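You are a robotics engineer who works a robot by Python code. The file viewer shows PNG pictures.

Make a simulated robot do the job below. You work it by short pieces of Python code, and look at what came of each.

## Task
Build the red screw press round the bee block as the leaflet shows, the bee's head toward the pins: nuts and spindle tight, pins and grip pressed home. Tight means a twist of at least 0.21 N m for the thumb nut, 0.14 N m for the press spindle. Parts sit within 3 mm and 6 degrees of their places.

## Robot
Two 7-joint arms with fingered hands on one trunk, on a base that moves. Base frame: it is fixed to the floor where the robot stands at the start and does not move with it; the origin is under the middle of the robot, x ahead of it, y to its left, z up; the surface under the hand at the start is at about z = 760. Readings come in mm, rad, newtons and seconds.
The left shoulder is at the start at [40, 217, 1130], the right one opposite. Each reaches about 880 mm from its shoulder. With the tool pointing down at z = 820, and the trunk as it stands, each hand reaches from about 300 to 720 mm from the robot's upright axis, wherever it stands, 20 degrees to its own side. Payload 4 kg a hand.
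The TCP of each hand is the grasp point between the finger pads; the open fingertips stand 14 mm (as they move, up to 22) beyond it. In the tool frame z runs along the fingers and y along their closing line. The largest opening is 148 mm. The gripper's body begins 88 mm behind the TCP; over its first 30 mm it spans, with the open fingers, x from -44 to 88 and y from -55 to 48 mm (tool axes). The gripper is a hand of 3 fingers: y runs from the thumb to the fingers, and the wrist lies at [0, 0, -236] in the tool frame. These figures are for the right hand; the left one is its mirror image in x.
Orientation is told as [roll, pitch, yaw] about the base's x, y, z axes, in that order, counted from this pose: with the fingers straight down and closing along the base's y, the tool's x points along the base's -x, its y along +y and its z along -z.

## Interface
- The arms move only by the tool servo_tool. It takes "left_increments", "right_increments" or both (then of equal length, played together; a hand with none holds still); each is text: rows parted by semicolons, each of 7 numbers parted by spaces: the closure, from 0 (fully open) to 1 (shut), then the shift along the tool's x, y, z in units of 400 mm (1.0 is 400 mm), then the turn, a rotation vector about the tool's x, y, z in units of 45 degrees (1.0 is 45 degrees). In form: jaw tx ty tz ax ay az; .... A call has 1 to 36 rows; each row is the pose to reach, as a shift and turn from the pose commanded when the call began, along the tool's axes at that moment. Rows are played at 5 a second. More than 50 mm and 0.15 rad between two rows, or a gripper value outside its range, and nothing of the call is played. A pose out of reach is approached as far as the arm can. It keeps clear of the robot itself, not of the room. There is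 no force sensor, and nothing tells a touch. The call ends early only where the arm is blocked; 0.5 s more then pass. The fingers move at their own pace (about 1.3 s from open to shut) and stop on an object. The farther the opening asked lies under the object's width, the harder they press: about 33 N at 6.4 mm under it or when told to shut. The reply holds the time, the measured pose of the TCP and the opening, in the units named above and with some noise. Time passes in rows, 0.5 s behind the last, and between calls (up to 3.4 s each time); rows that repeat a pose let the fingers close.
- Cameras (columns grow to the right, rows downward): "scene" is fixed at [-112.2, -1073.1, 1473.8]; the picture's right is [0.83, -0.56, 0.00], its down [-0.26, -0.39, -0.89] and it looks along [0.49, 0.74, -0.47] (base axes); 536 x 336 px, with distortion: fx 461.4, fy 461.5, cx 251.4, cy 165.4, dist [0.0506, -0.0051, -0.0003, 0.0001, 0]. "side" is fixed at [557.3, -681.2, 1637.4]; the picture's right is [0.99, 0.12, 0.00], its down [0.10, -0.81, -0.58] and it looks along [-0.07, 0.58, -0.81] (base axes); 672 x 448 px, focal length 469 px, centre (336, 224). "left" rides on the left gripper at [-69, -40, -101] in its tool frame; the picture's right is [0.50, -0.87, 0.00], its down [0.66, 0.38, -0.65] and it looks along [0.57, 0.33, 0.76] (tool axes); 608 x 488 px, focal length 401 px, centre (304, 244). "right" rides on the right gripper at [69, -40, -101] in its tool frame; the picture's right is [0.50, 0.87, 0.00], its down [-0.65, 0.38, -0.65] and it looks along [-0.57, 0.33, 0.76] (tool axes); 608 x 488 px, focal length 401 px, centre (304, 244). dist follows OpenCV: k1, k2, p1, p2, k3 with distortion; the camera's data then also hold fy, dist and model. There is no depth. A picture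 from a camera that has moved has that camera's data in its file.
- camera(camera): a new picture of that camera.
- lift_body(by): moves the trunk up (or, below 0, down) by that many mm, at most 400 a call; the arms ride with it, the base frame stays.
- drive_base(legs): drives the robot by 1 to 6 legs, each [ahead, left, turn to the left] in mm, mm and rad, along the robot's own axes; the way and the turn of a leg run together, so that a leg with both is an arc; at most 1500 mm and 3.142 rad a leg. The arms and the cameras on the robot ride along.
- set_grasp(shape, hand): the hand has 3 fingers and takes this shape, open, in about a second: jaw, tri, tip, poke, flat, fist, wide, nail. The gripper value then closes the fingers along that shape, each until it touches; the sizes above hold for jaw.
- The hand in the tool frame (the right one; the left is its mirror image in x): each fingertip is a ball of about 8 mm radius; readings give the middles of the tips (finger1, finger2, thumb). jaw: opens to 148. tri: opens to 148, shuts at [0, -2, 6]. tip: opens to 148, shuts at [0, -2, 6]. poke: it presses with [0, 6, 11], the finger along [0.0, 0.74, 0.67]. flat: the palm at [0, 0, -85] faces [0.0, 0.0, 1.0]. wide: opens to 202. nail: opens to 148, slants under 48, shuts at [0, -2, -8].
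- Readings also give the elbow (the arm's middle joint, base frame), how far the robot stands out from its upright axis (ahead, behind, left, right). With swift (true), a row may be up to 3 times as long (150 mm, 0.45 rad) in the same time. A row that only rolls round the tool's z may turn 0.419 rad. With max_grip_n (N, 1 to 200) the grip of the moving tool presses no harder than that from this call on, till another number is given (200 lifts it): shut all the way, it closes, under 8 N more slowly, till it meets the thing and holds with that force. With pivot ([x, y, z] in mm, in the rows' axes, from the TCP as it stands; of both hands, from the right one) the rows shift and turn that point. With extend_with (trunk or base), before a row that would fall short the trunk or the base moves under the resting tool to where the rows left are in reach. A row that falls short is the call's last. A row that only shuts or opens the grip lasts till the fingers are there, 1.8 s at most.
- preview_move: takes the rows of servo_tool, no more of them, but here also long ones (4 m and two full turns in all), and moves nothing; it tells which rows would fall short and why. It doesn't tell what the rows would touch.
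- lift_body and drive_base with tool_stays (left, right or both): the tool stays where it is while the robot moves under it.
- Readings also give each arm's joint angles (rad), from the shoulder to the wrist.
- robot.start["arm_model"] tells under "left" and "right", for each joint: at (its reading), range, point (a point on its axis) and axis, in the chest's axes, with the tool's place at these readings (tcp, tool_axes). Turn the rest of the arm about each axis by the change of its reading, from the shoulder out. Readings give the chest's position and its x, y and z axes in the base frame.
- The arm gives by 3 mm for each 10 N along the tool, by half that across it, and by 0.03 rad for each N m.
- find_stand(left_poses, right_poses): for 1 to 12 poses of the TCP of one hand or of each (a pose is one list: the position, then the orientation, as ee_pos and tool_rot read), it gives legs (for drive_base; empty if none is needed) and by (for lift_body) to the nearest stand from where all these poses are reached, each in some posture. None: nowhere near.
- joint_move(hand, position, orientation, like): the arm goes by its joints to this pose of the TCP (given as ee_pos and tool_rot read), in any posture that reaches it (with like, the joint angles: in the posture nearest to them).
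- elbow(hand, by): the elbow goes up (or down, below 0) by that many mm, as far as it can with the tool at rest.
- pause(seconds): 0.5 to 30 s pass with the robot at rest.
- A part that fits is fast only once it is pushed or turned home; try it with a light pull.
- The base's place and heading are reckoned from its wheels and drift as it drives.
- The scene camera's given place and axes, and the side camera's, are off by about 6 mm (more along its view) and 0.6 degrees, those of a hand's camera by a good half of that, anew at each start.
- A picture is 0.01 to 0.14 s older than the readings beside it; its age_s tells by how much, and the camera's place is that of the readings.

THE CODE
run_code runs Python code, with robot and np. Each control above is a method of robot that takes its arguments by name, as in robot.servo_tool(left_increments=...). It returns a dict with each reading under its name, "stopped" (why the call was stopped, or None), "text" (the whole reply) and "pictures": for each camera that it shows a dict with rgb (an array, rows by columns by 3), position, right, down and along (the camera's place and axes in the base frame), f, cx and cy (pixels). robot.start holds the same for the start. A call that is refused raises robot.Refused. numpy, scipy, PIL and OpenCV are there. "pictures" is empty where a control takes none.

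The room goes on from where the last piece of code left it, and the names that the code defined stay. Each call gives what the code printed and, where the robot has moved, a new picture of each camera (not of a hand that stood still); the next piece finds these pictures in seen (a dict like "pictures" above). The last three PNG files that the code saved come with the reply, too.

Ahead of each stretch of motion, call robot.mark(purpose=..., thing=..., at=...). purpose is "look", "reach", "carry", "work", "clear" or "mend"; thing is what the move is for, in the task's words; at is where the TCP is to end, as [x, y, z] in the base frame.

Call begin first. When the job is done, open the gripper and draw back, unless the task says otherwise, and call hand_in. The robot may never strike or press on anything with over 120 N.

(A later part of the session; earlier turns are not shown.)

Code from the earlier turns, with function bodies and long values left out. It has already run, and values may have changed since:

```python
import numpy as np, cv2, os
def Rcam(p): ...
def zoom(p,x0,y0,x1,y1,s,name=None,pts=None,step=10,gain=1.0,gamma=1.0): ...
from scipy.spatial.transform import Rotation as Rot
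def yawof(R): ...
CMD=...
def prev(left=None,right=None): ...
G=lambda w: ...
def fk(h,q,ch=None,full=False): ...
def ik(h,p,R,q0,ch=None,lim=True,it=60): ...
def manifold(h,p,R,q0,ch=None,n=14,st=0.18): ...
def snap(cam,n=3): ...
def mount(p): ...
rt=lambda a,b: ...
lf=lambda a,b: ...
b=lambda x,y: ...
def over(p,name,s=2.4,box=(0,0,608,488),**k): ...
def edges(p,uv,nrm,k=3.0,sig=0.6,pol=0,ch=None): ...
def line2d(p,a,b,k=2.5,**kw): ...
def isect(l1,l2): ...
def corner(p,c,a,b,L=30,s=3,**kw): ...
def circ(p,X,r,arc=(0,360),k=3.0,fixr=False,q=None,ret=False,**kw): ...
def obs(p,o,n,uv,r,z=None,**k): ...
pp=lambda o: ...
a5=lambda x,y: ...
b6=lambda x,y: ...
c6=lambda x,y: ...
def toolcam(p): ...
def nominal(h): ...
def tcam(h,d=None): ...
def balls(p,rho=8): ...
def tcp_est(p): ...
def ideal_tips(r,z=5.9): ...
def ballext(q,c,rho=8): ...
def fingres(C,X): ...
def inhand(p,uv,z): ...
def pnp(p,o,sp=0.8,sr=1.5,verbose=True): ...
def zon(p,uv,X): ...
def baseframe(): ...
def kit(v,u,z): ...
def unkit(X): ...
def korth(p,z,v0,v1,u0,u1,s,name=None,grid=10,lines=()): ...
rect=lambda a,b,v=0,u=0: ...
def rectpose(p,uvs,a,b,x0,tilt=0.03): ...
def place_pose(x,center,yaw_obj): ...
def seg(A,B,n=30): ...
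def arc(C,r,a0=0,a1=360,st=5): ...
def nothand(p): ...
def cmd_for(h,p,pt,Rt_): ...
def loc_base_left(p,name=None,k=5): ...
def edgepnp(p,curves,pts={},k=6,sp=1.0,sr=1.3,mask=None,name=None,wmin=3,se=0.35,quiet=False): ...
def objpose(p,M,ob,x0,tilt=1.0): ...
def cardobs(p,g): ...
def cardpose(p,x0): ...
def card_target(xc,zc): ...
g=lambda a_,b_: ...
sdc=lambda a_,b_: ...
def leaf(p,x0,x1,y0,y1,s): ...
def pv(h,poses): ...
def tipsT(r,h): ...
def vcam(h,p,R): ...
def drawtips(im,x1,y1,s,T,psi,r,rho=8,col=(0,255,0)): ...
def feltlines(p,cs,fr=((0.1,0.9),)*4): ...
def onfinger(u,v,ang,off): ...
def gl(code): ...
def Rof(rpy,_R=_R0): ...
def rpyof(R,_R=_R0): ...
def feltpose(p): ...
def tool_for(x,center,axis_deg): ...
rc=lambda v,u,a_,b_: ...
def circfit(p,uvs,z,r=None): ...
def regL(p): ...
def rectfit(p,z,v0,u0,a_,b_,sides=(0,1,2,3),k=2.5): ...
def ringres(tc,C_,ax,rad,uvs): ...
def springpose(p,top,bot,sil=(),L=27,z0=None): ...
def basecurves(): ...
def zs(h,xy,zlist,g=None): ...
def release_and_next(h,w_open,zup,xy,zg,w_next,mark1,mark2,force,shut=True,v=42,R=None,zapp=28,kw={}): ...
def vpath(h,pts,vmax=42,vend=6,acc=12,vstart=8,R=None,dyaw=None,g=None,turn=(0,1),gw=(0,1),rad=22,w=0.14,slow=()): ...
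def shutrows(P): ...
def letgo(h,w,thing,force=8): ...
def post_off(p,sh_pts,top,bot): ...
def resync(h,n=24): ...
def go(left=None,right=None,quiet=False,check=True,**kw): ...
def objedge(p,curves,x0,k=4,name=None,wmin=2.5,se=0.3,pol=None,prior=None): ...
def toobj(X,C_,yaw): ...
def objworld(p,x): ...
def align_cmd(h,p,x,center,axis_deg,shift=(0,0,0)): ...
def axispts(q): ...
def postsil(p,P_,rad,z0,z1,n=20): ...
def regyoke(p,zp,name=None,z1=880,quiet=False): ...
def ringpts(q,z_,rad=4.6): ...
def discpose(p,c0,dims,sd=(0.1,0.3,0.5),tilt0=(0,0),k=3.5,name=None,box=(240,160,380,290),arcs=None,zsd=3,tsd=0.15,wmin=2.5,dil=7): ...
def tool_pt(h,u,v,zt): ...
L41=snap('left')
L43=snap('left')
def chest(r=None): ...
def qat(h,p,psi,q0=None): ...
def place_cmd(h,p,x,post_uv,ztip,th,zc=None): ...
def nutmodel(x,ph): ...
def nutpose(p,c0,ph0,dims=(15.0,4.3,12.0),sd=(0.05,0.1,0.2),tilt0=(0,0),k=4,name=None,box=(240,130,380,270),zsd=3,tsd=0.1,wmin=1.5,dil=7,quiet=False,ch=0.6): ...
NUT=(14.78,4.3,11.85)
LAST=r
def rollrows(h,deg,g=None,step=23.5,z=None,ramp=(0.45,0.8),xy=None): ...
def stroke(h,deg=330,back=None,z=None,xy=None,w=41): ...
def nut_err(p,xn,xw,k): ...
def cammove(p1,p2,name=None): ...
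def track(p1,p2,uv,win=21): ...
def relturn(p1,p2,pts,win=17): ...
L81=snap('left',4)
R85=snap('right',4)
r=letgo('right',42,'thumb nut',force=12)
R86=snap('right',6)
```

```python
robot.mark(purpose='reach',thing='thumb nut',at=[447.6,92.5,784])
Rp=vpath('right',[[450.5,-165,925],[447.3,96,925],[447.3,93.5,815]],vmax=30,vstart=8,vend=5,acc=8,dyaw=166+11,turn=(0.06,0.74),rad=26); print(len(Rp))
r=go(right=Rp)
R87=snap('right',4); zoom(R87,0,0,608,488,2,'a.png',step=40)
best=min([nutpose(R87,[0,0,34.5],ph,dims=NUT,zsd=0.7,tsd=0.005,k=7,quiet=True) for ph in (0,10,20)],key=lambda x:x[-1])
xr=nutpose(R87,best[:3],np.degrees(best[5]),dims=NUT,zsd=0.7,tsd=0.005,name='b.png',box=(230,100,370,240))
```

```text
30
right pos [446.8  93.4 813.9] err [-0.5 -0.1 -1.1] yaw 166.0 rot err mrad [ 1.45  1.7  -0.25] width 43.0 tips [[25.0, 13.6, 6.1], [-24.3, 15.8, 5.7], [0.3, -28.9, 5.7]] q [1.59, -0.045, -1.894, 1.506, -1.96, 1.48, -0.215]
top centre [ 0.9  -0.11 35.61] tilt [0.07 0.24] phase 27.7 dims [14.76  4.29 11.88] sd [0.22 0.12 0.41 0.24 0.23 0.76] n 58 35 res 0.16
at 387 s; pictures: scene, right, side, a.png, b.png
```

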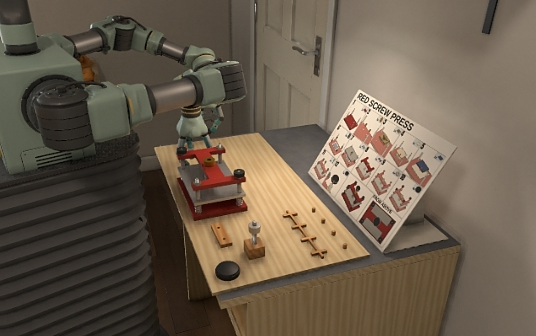

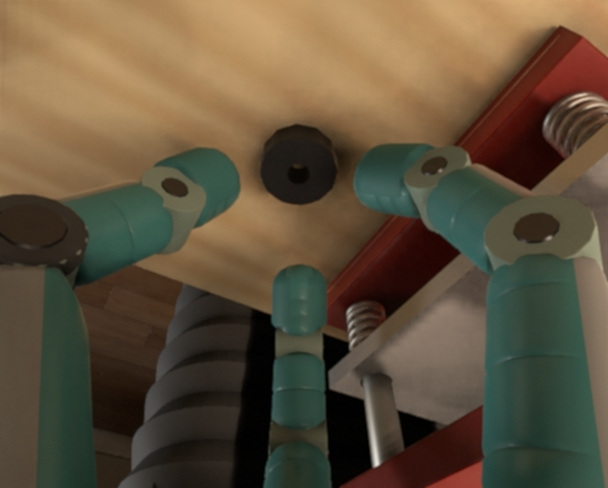

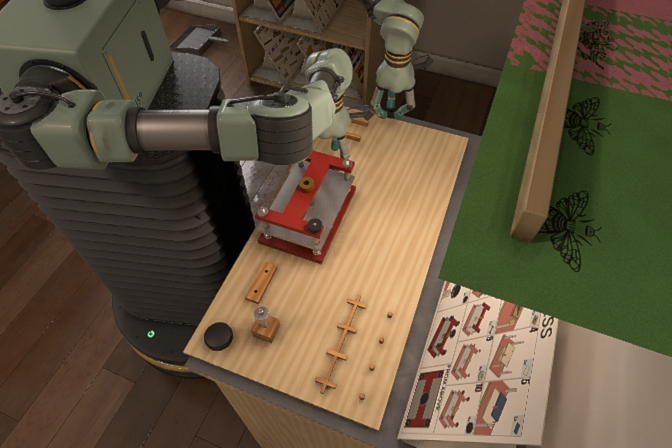

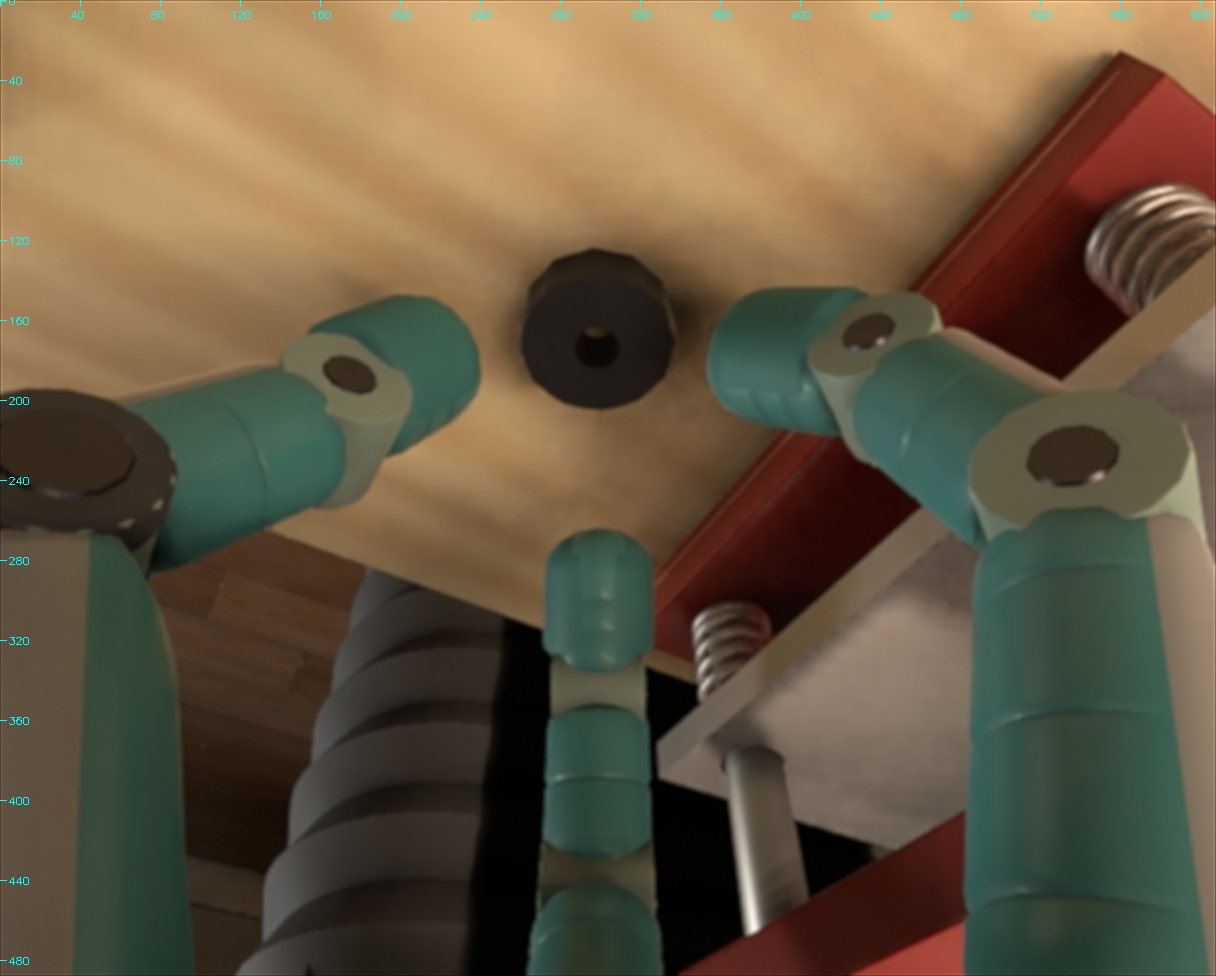

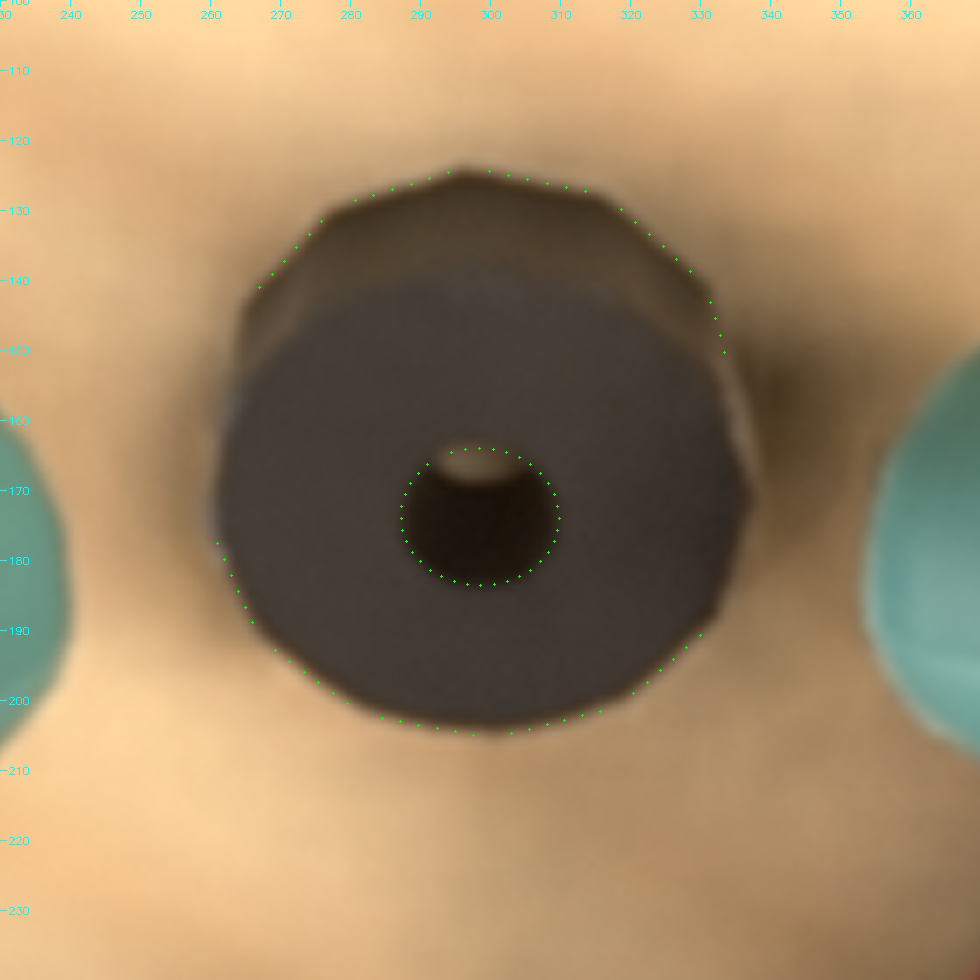

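```python
r=go(right=zs('right',(448.3,93.4),[811,805,798,792,787.5,785,783.9]),max_grip_n=12)
R88=snap('right',4); xr=nutpose(R88,[0,0,4.3],27.7,dims=NUT,zsd=0.7,tsd=0.005,k=6)
if np.hypot(*xr[:2])<2 and xr[2]<5.3:
    c=CMD['right']; r=go(right=[(c['p'],c['R'],1.0)],max_grip_n=12)
    robot.mark(purpose='carry',thing='thumb nut',at=[340,-137,903])
    r=go(right=zs('right',(448.3,93.6),[789,797,806]))
R89=snap('right',4); zoom(R89,0,0,608,488,2,'a.png',step=40)
best=min([nutpose(R89,[0,0.5,4.3],ph,dims=NUT,k=4,quiet=True) for ph in (15,22,29)],key=lambda x:x[-1])
xr=nutpose(R89,best[:3],np.degrees(best[5]),dims=NUT,name='b.png',box=(230,140,370,280))
```

```text
right pos [449.3  93.6 783.3] err [ 1.   0.2 -0.6] yaw 166.0 rot err mrad [ 1.45  1.7  -0.25] width 43.0 tips [[25.0, 15.5, 5.2], [-24.3, 15.8, 5.7], [0.3, -28.9, 5.7]] q [1.534, -0.059, -1.923, 1.461, -1.988, 1.442, -0.215]
top centre [-1.13  0.78  4.87] tilt [-0.03  0.16] phase 27.1 dims [14.76  4.26 11.89] sd [0.24 0.13 0.34 0.22 0.21 0.72] n 60 36 res 0.14
right pos [449.2  93.5 783.2] err [ 0.9  0.1 -0.7] yaw 166.0 rot err mrad [-0.49  2.18 -0.25] width 25.6 tips [[17.3, 10.1, 5.2], [-18.8, 9.6, 5.6], [-0.4, -19.8, 4.8]] q [1.534, -0.059, -1.923, 1.461, -1.988, 1.442, -0.213]
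right pos [448.3  93.7 805. ] err [ 0.   0.1 -1. ] yaw 166.0 rot err mrad [ 1.45  1.7  -0.25] width 25.0 tips [[17.3, 10.1, 5.2], [-18.8, 9.6, 5.6], [-0.4, -19.8, 4.8]] q [1.574, -0.051, -1.904, 1.491, -1.967, 1.466, -0.215]
top centre [-1.38  1.63  4.36] tilt [0.45 0.86] phase 26.4 dims [14.78  4.29 11.95] sd [0.32 0.17 0.45 0.42 0.57 0.98] n 30 36 res 0.12
at 391 s; pictures: scene, right, side, a.png, b.png
```

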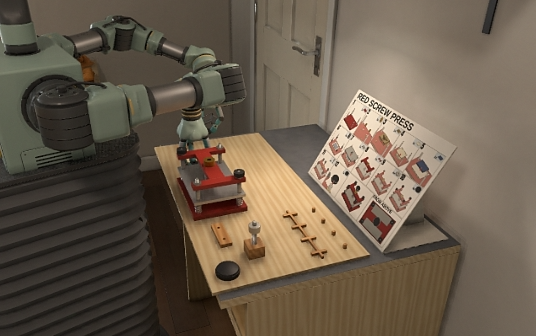

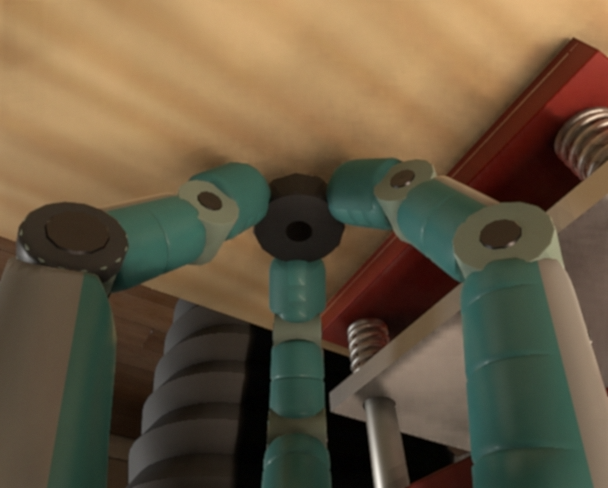

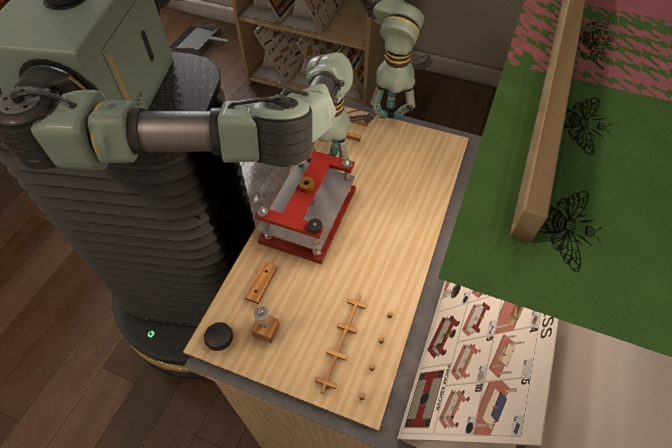

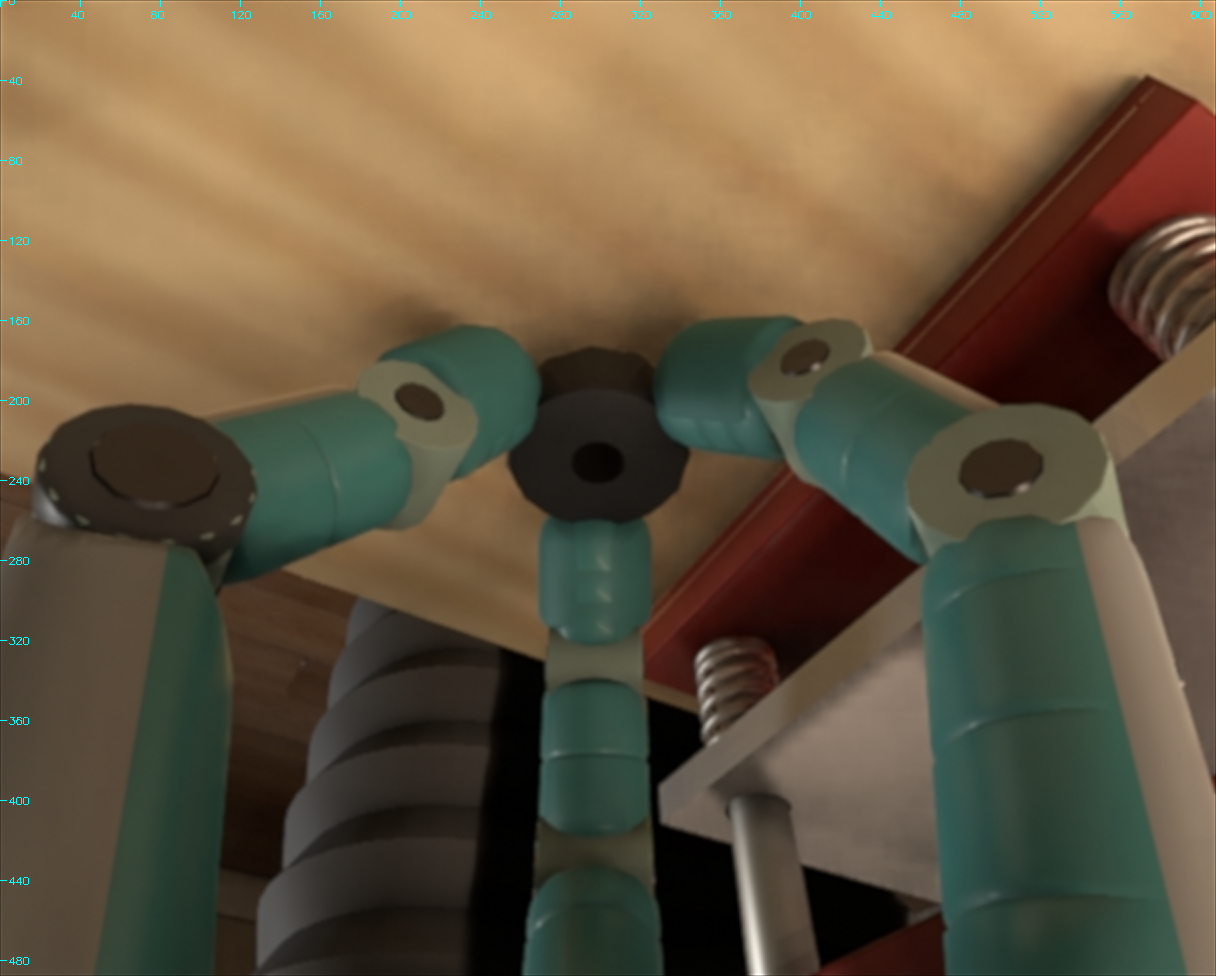

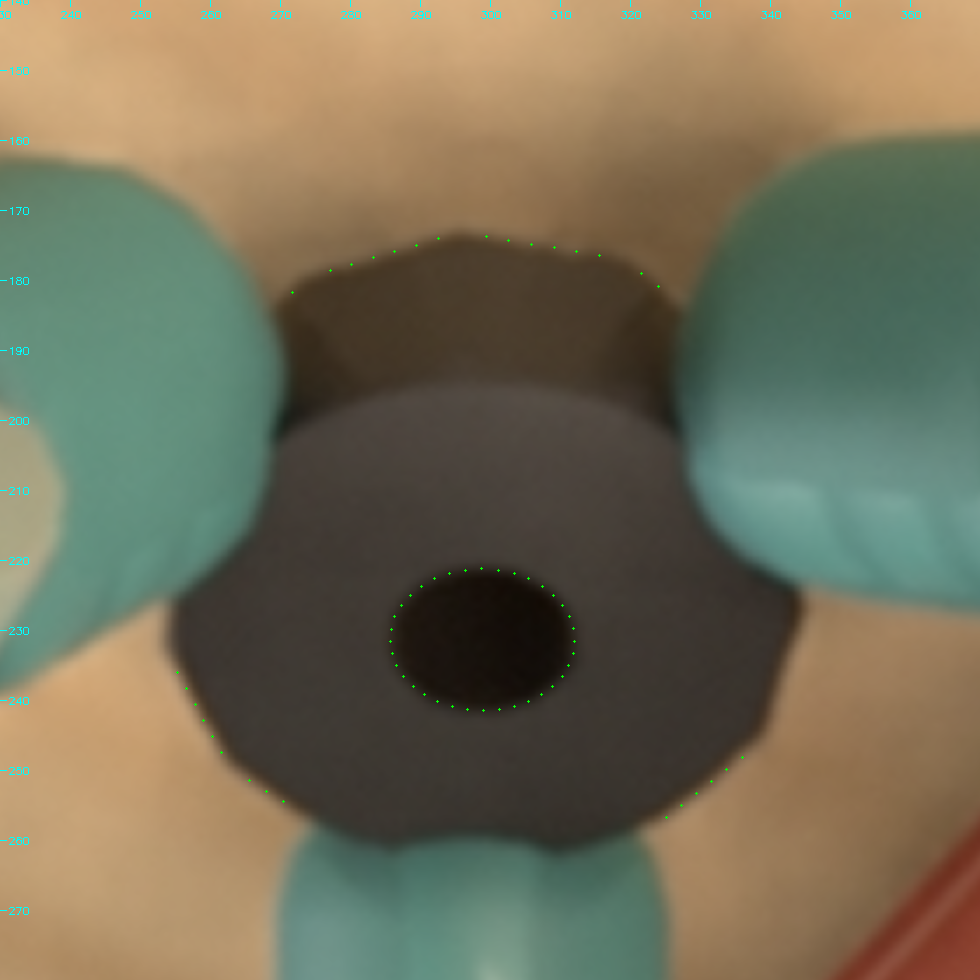

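```python
Rp=vpath('right',[[448.3,95,932],[338.5,-138.4,932],[338.5,-138.4,918]],vmax=30,vstart=10,vend=4,acc=8,dyaw=142,turn=(0.27,0.95),rad=24)
Lp=vpath('left',[[581.9,253.9,860],[530,110,930],[494.6,13.6,930],[494.6,13.6,918]],vmax=16,vstart=4,vend=4,acc=4,dyaw=150,turn=(0.02,0.95),rad=30)
n=max(len(Lp),len(Rp)); ex=lambda P:P+[P[-1]]*(n-len(P))
print(len(Lp),len(Rp),np.round([np.linalg.norm((a[0]-b[0])[:2]) for a,b in zip(ex(Lp),ex(Rp))]))
```

```text
23 25 [209. 208. 206. 197. 185. 177. 177. 178. 179. 180. 182. 183. 184. 185. 185. 185. 185. 185. 185. 185. 186. 195. 208. 218. 218.]
at 391 s; pictures: none, as the robot has not moved
```

```python
c=CMD['left']; Lp=[(c['p'],c['R'],c['g'])]*6+Lp
n=max(len(Lp),len(Rp)); print(min(np.linalg.norm((a[0]-b[0])[:2]) for a,b in zip(ex(Lp),ex(Rp))))
robot.mark(purpose='carry',thing='thumb nut',at=[338.5,-138.4,903])
r=go(left=Lp,right=Rp,max_grip_n=12)
L90=snap('left',4); R90=snap('right',4)
xb=nutpose(L90,[0.1,0.3,3.1],13.5,dims=NUT); xr=nutpose(R90,xr[:3],26,dims=NUT)
wl=discpose(L90,tool_pt('left',306,156,43),(11.0,4.42,3.9),sd=(0.1,0.1,0.05),tsd=0.003,zsd=0.5,k=6,arcs=[(0,0,-100,100)],name='a.png',box=(255,105,355,190))
wr=discpose(R90,tool_pt('right',299,170,42),(11.0,4.42,3.9),sd=(0.1,0.1,0.05),tsd=0.003,zsd=0.5,k=6,arcs=[(0,0,-90,90)],name='b.png',box=(250,120,350,205))
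print(nut_err(L90,xb,wl,'FL'),nut_err(R90,xr,wr,'NR'))
```

```text
207.92443928091137
left pos [494.3  12.7 918.2] err [-0.3 -0.9  0.2] yaw -146.7 rot err mrad [ 3.62  3.59 -5.13] width 25.1 tips [[-16.5, 9.2, 5.0], [15.8, 10.4, 5.7], [-0.3, -18.7, 4.8]] q [1.658, 0.25, -1.637, 1.607, -2.072, 1.847, 2.918]
right pos [ 337.9 -138.   917.1] err [-0.6  0.4 -0.9] yaw -52.0 rot err mrad [-4.65  2.71 -0.43] width 25.1 tips [[17.3, 10.1, 5.2], [-18.0, 10.7, 5.6], [0.5, -18.0, 4.9]] q [2.004, 0.586, -2.026, 2.382, -1.859, 1.396, -2.51]
top centre [0.34 0.97 3.52] tilt [ 0.65 -0.74] phase 13.9 dims [14.78  4.33 11.87] sd [0.3  0.17 0.45 0.46 0.61 0.99] n 28 36 res 0.08
top centre [-1.3   1.96  4.34] tilt [0.48 0.32] phase 26.5 dims [14.79  4.17 11.88] sd [0.31 0.17 0.44 0.42 0.5  0.92] n 32 36 res 0.1
top centre [ 1.88  0.69 42.9 ] tilt deg [0.01 0.01] dims [11.04  4.42  3.9 ] sd [0.23 0.14 0.47 0.17 0.17 0.06 0.1  0.05] [(0, 48, 0.1)]
top centre [ 0.37  1.76 41.88] tilt deg [0. 0.] dims [11.06  4.42  3.9 ] sd [0.24 0.14 0.47 0.17 0.17 0.06 0.1  0.05] [(0, 45, 0.09)]
[1.08 1.1 ] [-0.72  1.46]
at 398 s; pictures: scene, right, left, side, a.png, b.png
```

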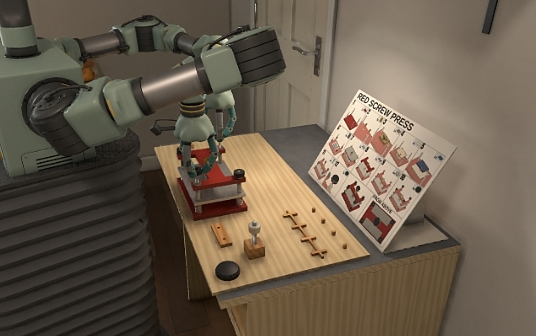

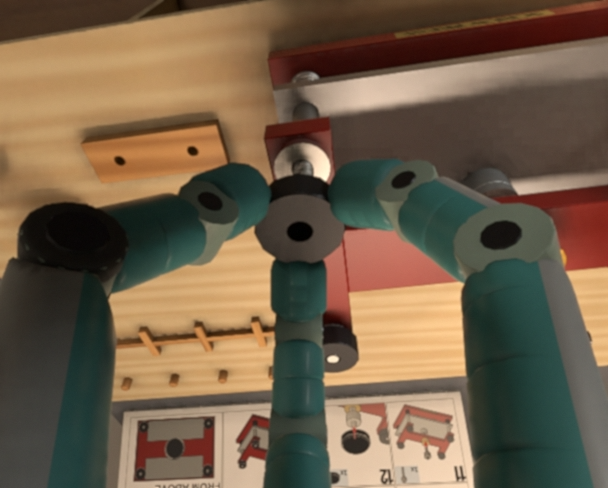

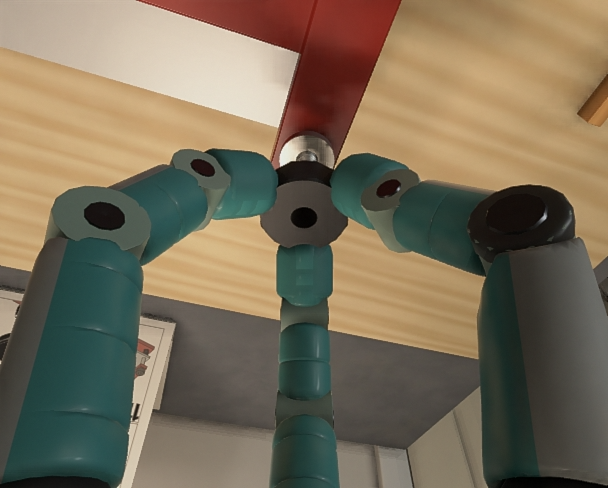

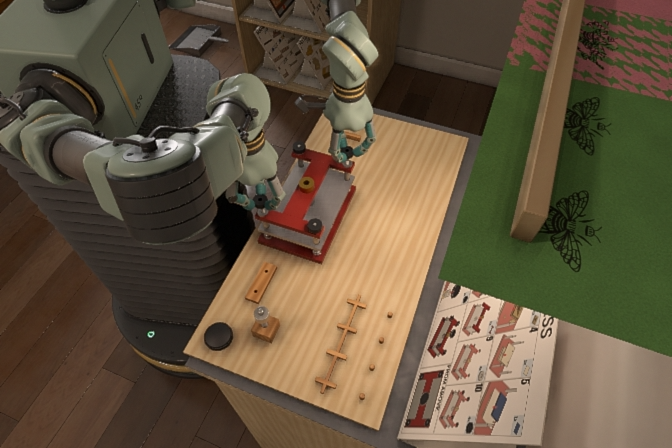

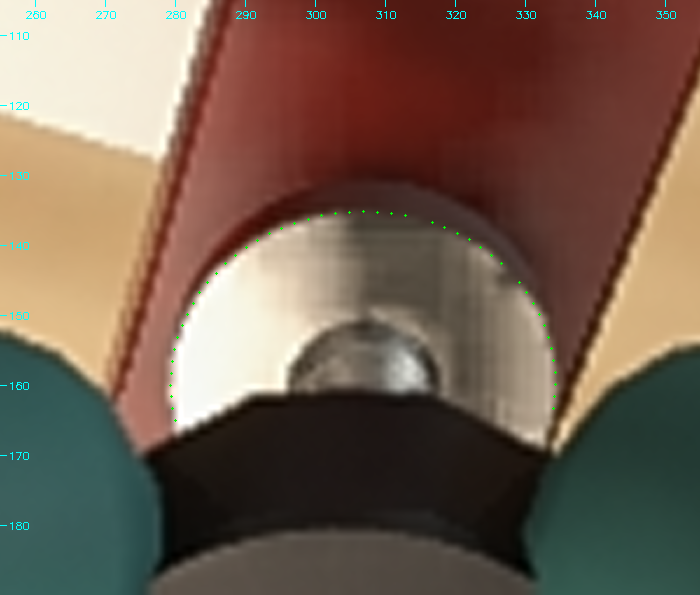

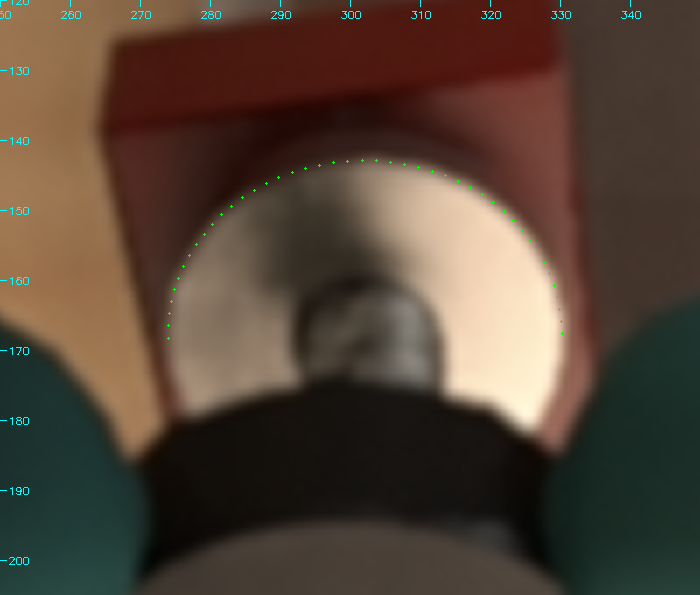

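```python
r=go(left=zs('left',(495.5,14.55),[915.5,911.5,907.5,904.8,903.6]),right=zs('right',(338.0,-137.1),[915.5,912,908.5,906,904.8]))
L91=snap('left',4); R91=snap('right',4)
xb=nutpose(L91,xb[:3],13.5,dims=NUT); xr=nutpose(R91,xr[:3],26,dims=NUT)
wl=discpose(L91,tool_pt('left',304.5,177,r['left_ee_pos'][2]-875.5),(11.0,4.42,3.9),sd=(0.03,0.1,0.05),tsd=0.003,zsd=0.3,k=3,arcs=[(0,0,-55,55)],name='a.png',box=(255,115,355,200))
wr=discpose(R91,tool_pt('right',301,190,r['right_ee_pos'][2]-875.5),(11.05,4.42,3.9),sd=(0.03,0.1,0.05),tsd=0.003,zsd=0.3,k=3,arcs=[(0,0,-55,55)],name='b.png',box=(250,125,350,210))
print(nut_err(L91,xb,wl,'FL'),nut_err(R91,xr,wr,'NR'))
```

```text
left pos [495.   14.4 904.2] err [-0.5  -0.15  0.6 ] yaw -146.7 rot err mrad [ 3.62  3.59 -5.13] width 25.1 tips [[-16.5, 9.2, 5.0], [15.8, 10.4, 5.7], [-0.3, -18.7, 4.8]] q [1.634, 0.251, -1.648, 1.6, -2.087, 1.826, 2.922]
right pos [ 339.4 -136.5  904.3] err [ 1.4  0.6 -0.5] yaw -52.0 rot err mrad [-3.08  3.94 -0.43] width 25.1 tips [[17.3, 10.1, 5.2], [-18.0, 10.7, 5.6], [0.5, -18.0, 4.9]] q [1.972, 0.576, -2.042, 2.386, -1.899, 1.382, -2.48]
top centre [0.3  0.94 3.45] tilt [ 0.64 -0.98] phase 13.2 dims [14.78  4.32 11.87] sd [0.3  0.17 0.45 0.48 0.6  0.98] n 28 36 res 0.04
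top centre [-1.2   1.91  4.19] tilt [0.6  0.54] phase 26.0 dims [14.79  4.18 11.89] sd [0.31 0.17 0.44 0.42 0.52 0.93] n 32 36 res 0.1
top centre [-0.42  0.28 28.74] tilt deg [-0.01  0.01] dims [11.    4.42  3.9 ] sd [0.14 0.1  0.3  0.17 0.17 0.03 0.1  0.05] [(0, 27, 0.15)]
top centre [-1.38  1.36 28.78] tilt deg [-0.01  0.01] dims [11.05  4.42  3.9 ] sd [0.15 0.1  0.3  0.17 0.17 0.03 0.1  0.05] [(0, 28, 0.28)]
[-0.97  0.2 ] [ 0.19 -0.24]
at 399 s; pictures: scene, right, left, side, a.png, b.png
```

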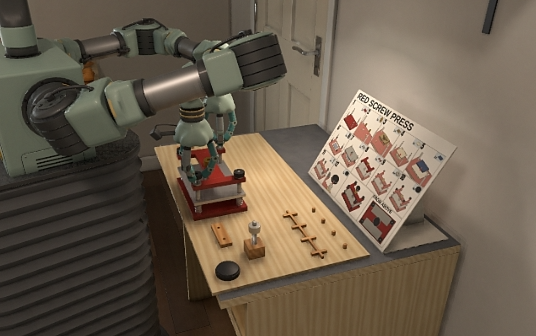

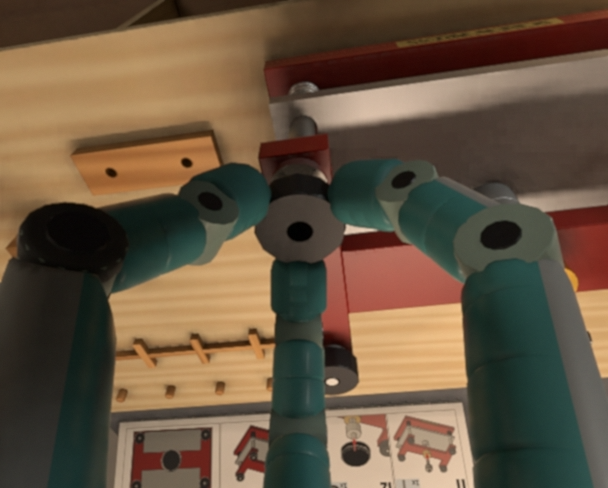

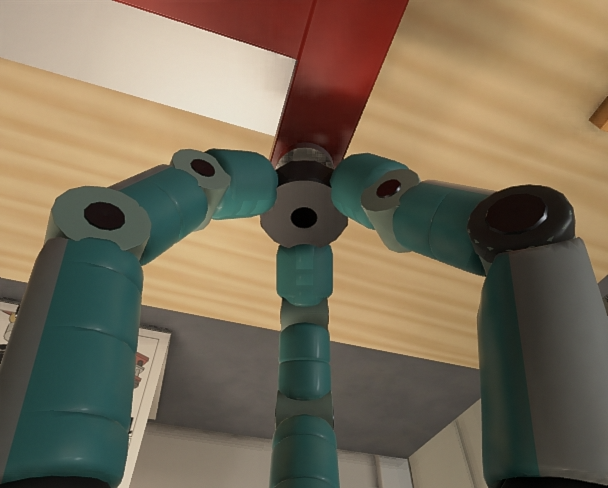

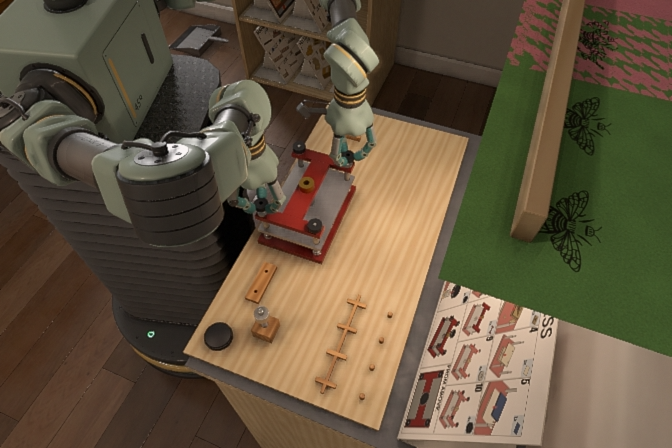

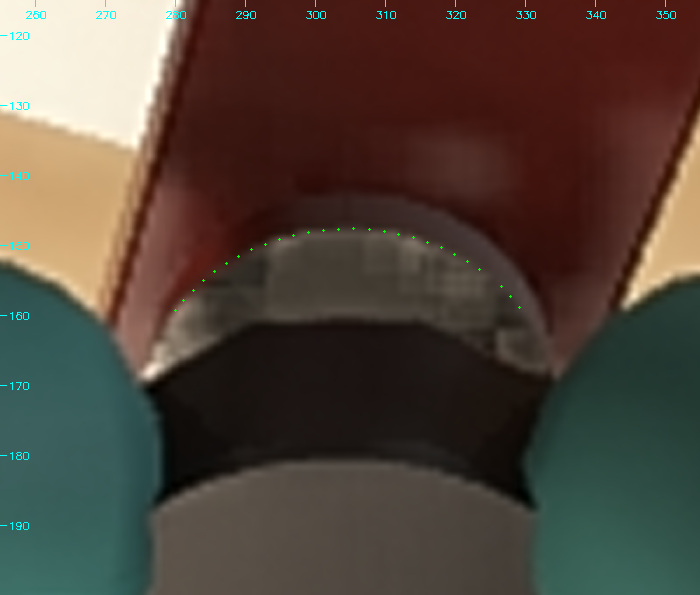

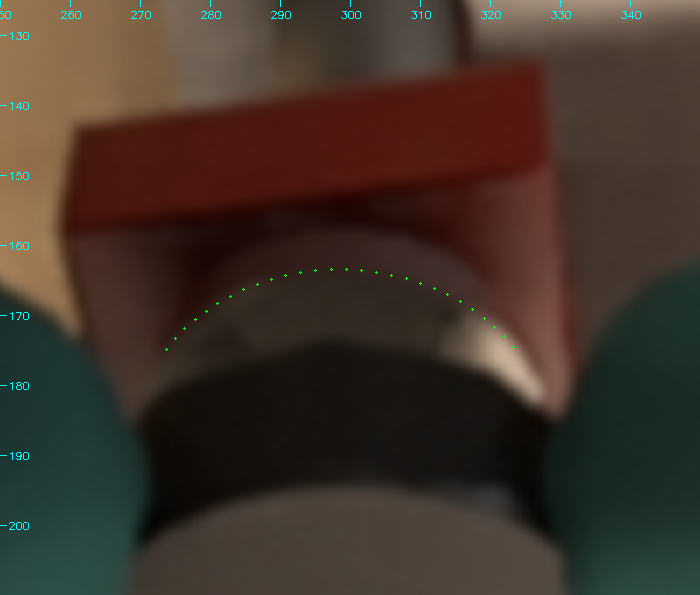

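```python
robot.mark(purpose='work',thing='thumb nut',at=[494.8,14.7,892])
r=go(left=zs('left',(494.8,14.7),[903.3,902.4,901.3,900.1,898.9]),right=zs('right',(338.25,-137.35),[904.4,903.4,902.2,901,899.8]))
el,er=r['left_ee_pos'][2]-898.9,r['right_ee_pos'][2]-899.8
if el<1.9 and er<1.5:
    r=go(left=zs('left',(494.8,14.7),[897.4,895.9,894.4,893]),right=zs('right',(338.25,-137.35),[898.2,896.6,895,893.6]))
L92=snap('left',4); R92=snap('right',4)
xb=nutpose(L92,xb[:3],13.5,dims=NUT,name='a.png',box=(240,120,380,270)); xr=nutpose(R92,xr[:3],26,dims=NUT,name='b.png',box=(230,130,370,280))
```

```text
left pos [495.1  14.9 899.8] err [0.3 0.2 0.9] yaw -146.7 rot err mrad [ 3.62  3.59 -5.13] width 25.1 tips [[-16.5, 9.2, 5.0], [15.8, 10.4, 5.7], [-0.3, -18.7, 4.8]] q [1.627, 0.253, -1.649, 1.604, -2.093, 1.82, 2.927]
right pos [ 337.2 -138.   900.1] err [-1.05 -0.65  0.3 ] yaw -52.0 rot err mrad [-4.04  1.92 -0.43] width 25.0 tips [[17.1, 9.1, 5.8], [-18.0, 10.7, 5.6], [0.5, -18.0, 4.9]] q [1.963, 0.576, -2.051, 2.384, -1.915, 1.377, -2.477]
left pos [494.6  16.  895.3] err [-0.2  1.3  2.3] yaw -146.7 rot err mrad [ 1.95  2.49 -5.13] width 25.2 tips [[-16.5, 9.2, 5.0], [15.4, 7.8, 5.2], [-0.3, -18.7, 4.8]] q [1.616, 0.251, -1.653, 1.606, -2.1, 1.813, 2.934]
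right pos [ 337.9 -138.1  895.1] err [-0.35 -0.75  1.5 ] yaw -52.0 rot err mrad [-4.04  1.92 -0.43] width 24.7 tips [[17.1, 9.1, 5.8], [-18.0, 10.7, 5.6], [0.5, -18.0, 4.9]] q [1.95, 0.572, -2.056, 2.384, -1.932, 1.372, -2.466]
top centre [0.05 0.63 3.11] tilt [-0.41  0.21] phase 13.1 dims [14.77  4.35 11.9 ] sd [0.29 0.17 0.44 0.46 0.63 1.02] n 26 36 res 0.08
top centre [-1.21  2.02  4.13] tilt [-1.63 -1.26] phase 26.4 dims [14.78  4.26 11.9 ] sd [0.3  0.17 0.43 0.46 0.55 0.95] n 31 36 res 0.14
at 402 s; pictures: scene, right, left, side, a.png, b.png
```

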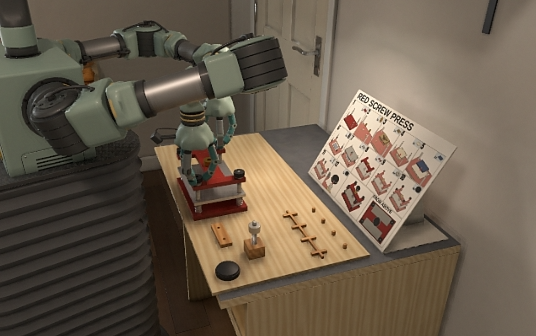

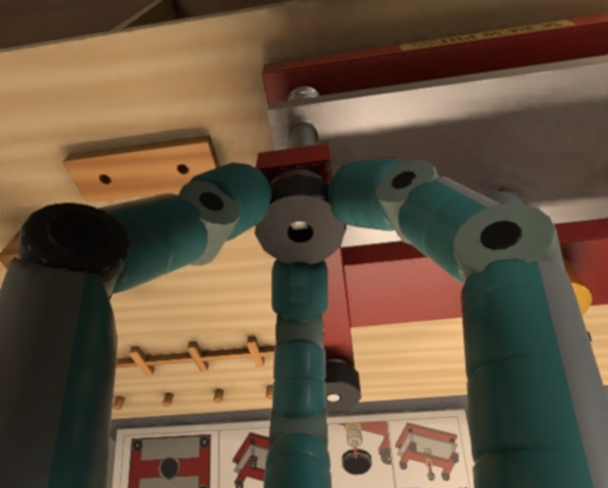

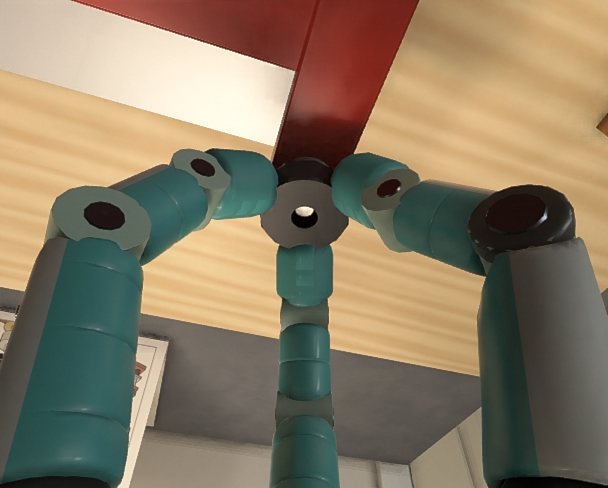

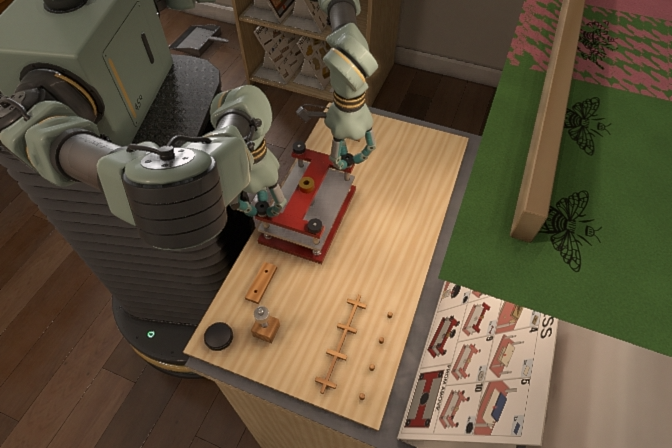

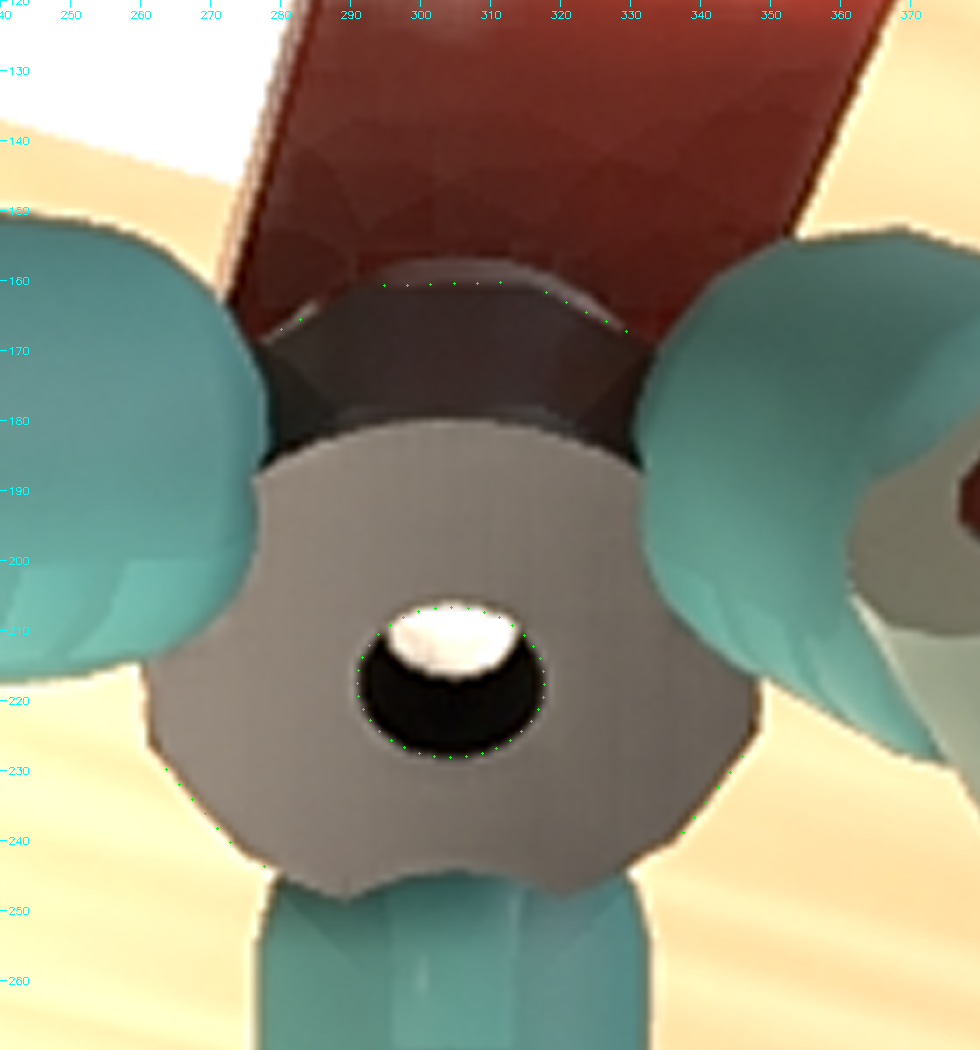

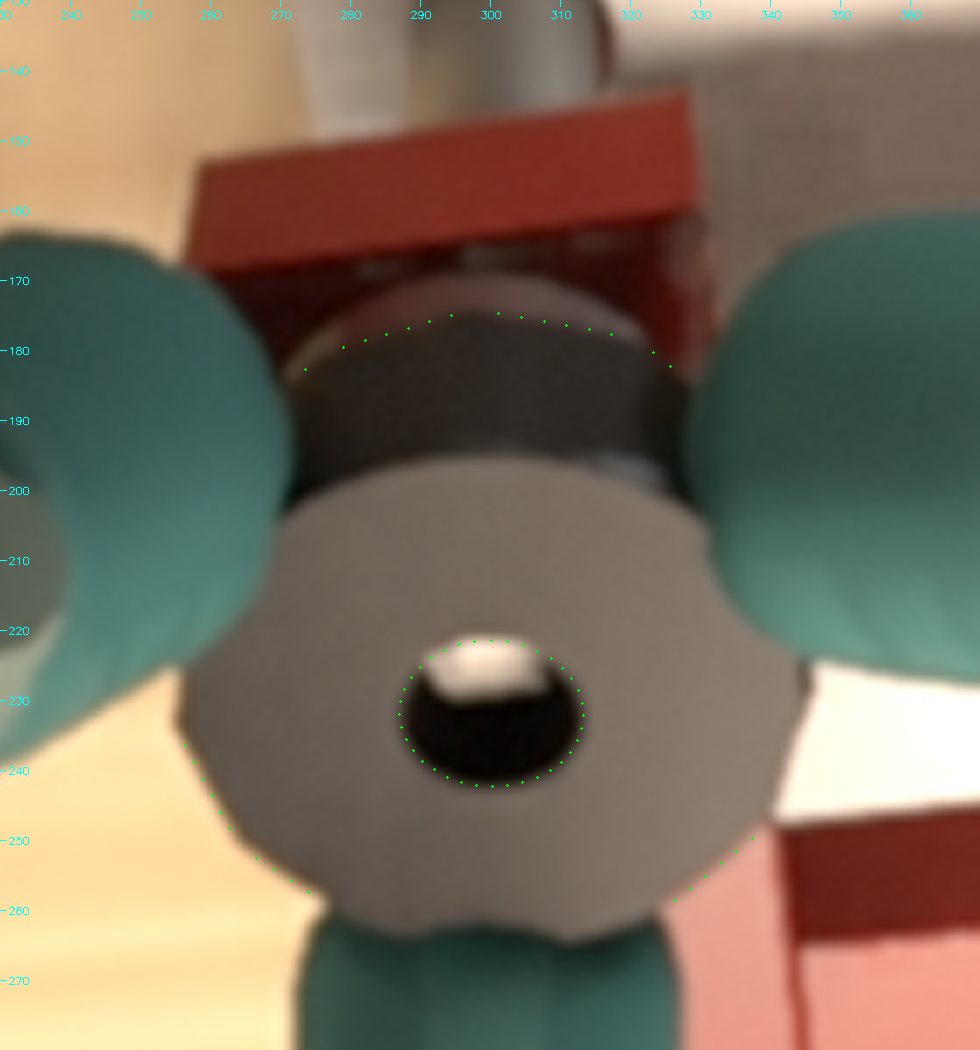

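```python
def ecc(h,rows,e,fade=0.0):
    c=CMD[h]; e=np.array([*e,0.]); n=len(rows)
    return [(p+c['R']@e-R@e*(1-fade*(i+1)/n),R,g) for i,(p,R,g) in enumerate(rows)]
Lp=rollrows('left',-332,z=891.8); Rp=rollrows('right',-330,z=892.0)
try: r=go(left=ecc('left',Lp,(0.1,0.5),1.0),right=ecc('right',Rp,(-0.8,1.5),0.4))
except robot.Refused as e_:
    print('refused',e_)
L93=snap('left',4); R93=snap('right',4)
xb=nutpose(L93,xb[:3],13,dims=NUT,name='a.png',box=(240,120,380,270)); xr=nutpose(R93,xr[:3],25,dims=NUT,name='b.png',box=(230,130,370,280)); print(CMD['left']['p'],CMD['right']['p'])
```

```text
left pos [495.1  13.5 893.7] err [-0.06 -0.84  1.9 ] yaw -118.5 rot err mrad [ 2.39  4.39 -1.82] width 25.4 tips [[-14.5, 10.0, 4.8], [15.4, 7.8, 5.2], [-0.3, -18.7, 4.8]] q [1.861, 0.185, -2.023, 1.6, -1.672, 1.4, -2.749]
right pos [ 339.  -137.9  894.4] err [-0.14 -0.19  2.4 ] yaw -21.7 rot err mrad [ 1.11 -2.6   4.97] width 24.7 tips [[17.3, 10.0, 4.9], [-18.0, 10.7, 5.6], [0.5, -17.5, 6.7]] q [1.269, 0.621, -1.229, 2.386, -2.515, 2.361, 2.78]
top centre [0.46 0.39 3.01] tilt [-0.61  0.34] phase 10.0 dims [14.78  4.35 11.84] sd [0.29 0.17 0.44 0.48 0.59 1.  ] n 28 35 res 0.13
top centre [-1.24  2.08  3.77] tilt [-0.2  -1.93] phase 26.5 dims [14.78  4.27 11.82] sd [0.31 0.17 0.43 0.46 0.56 0.94] n 31 35 res 0.15
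[495.16  14.34 891.8 ] [ 339.14 -137.71  892.  ]
at 405 s; pictures: scene, right, left, side, a.png, b.png
```

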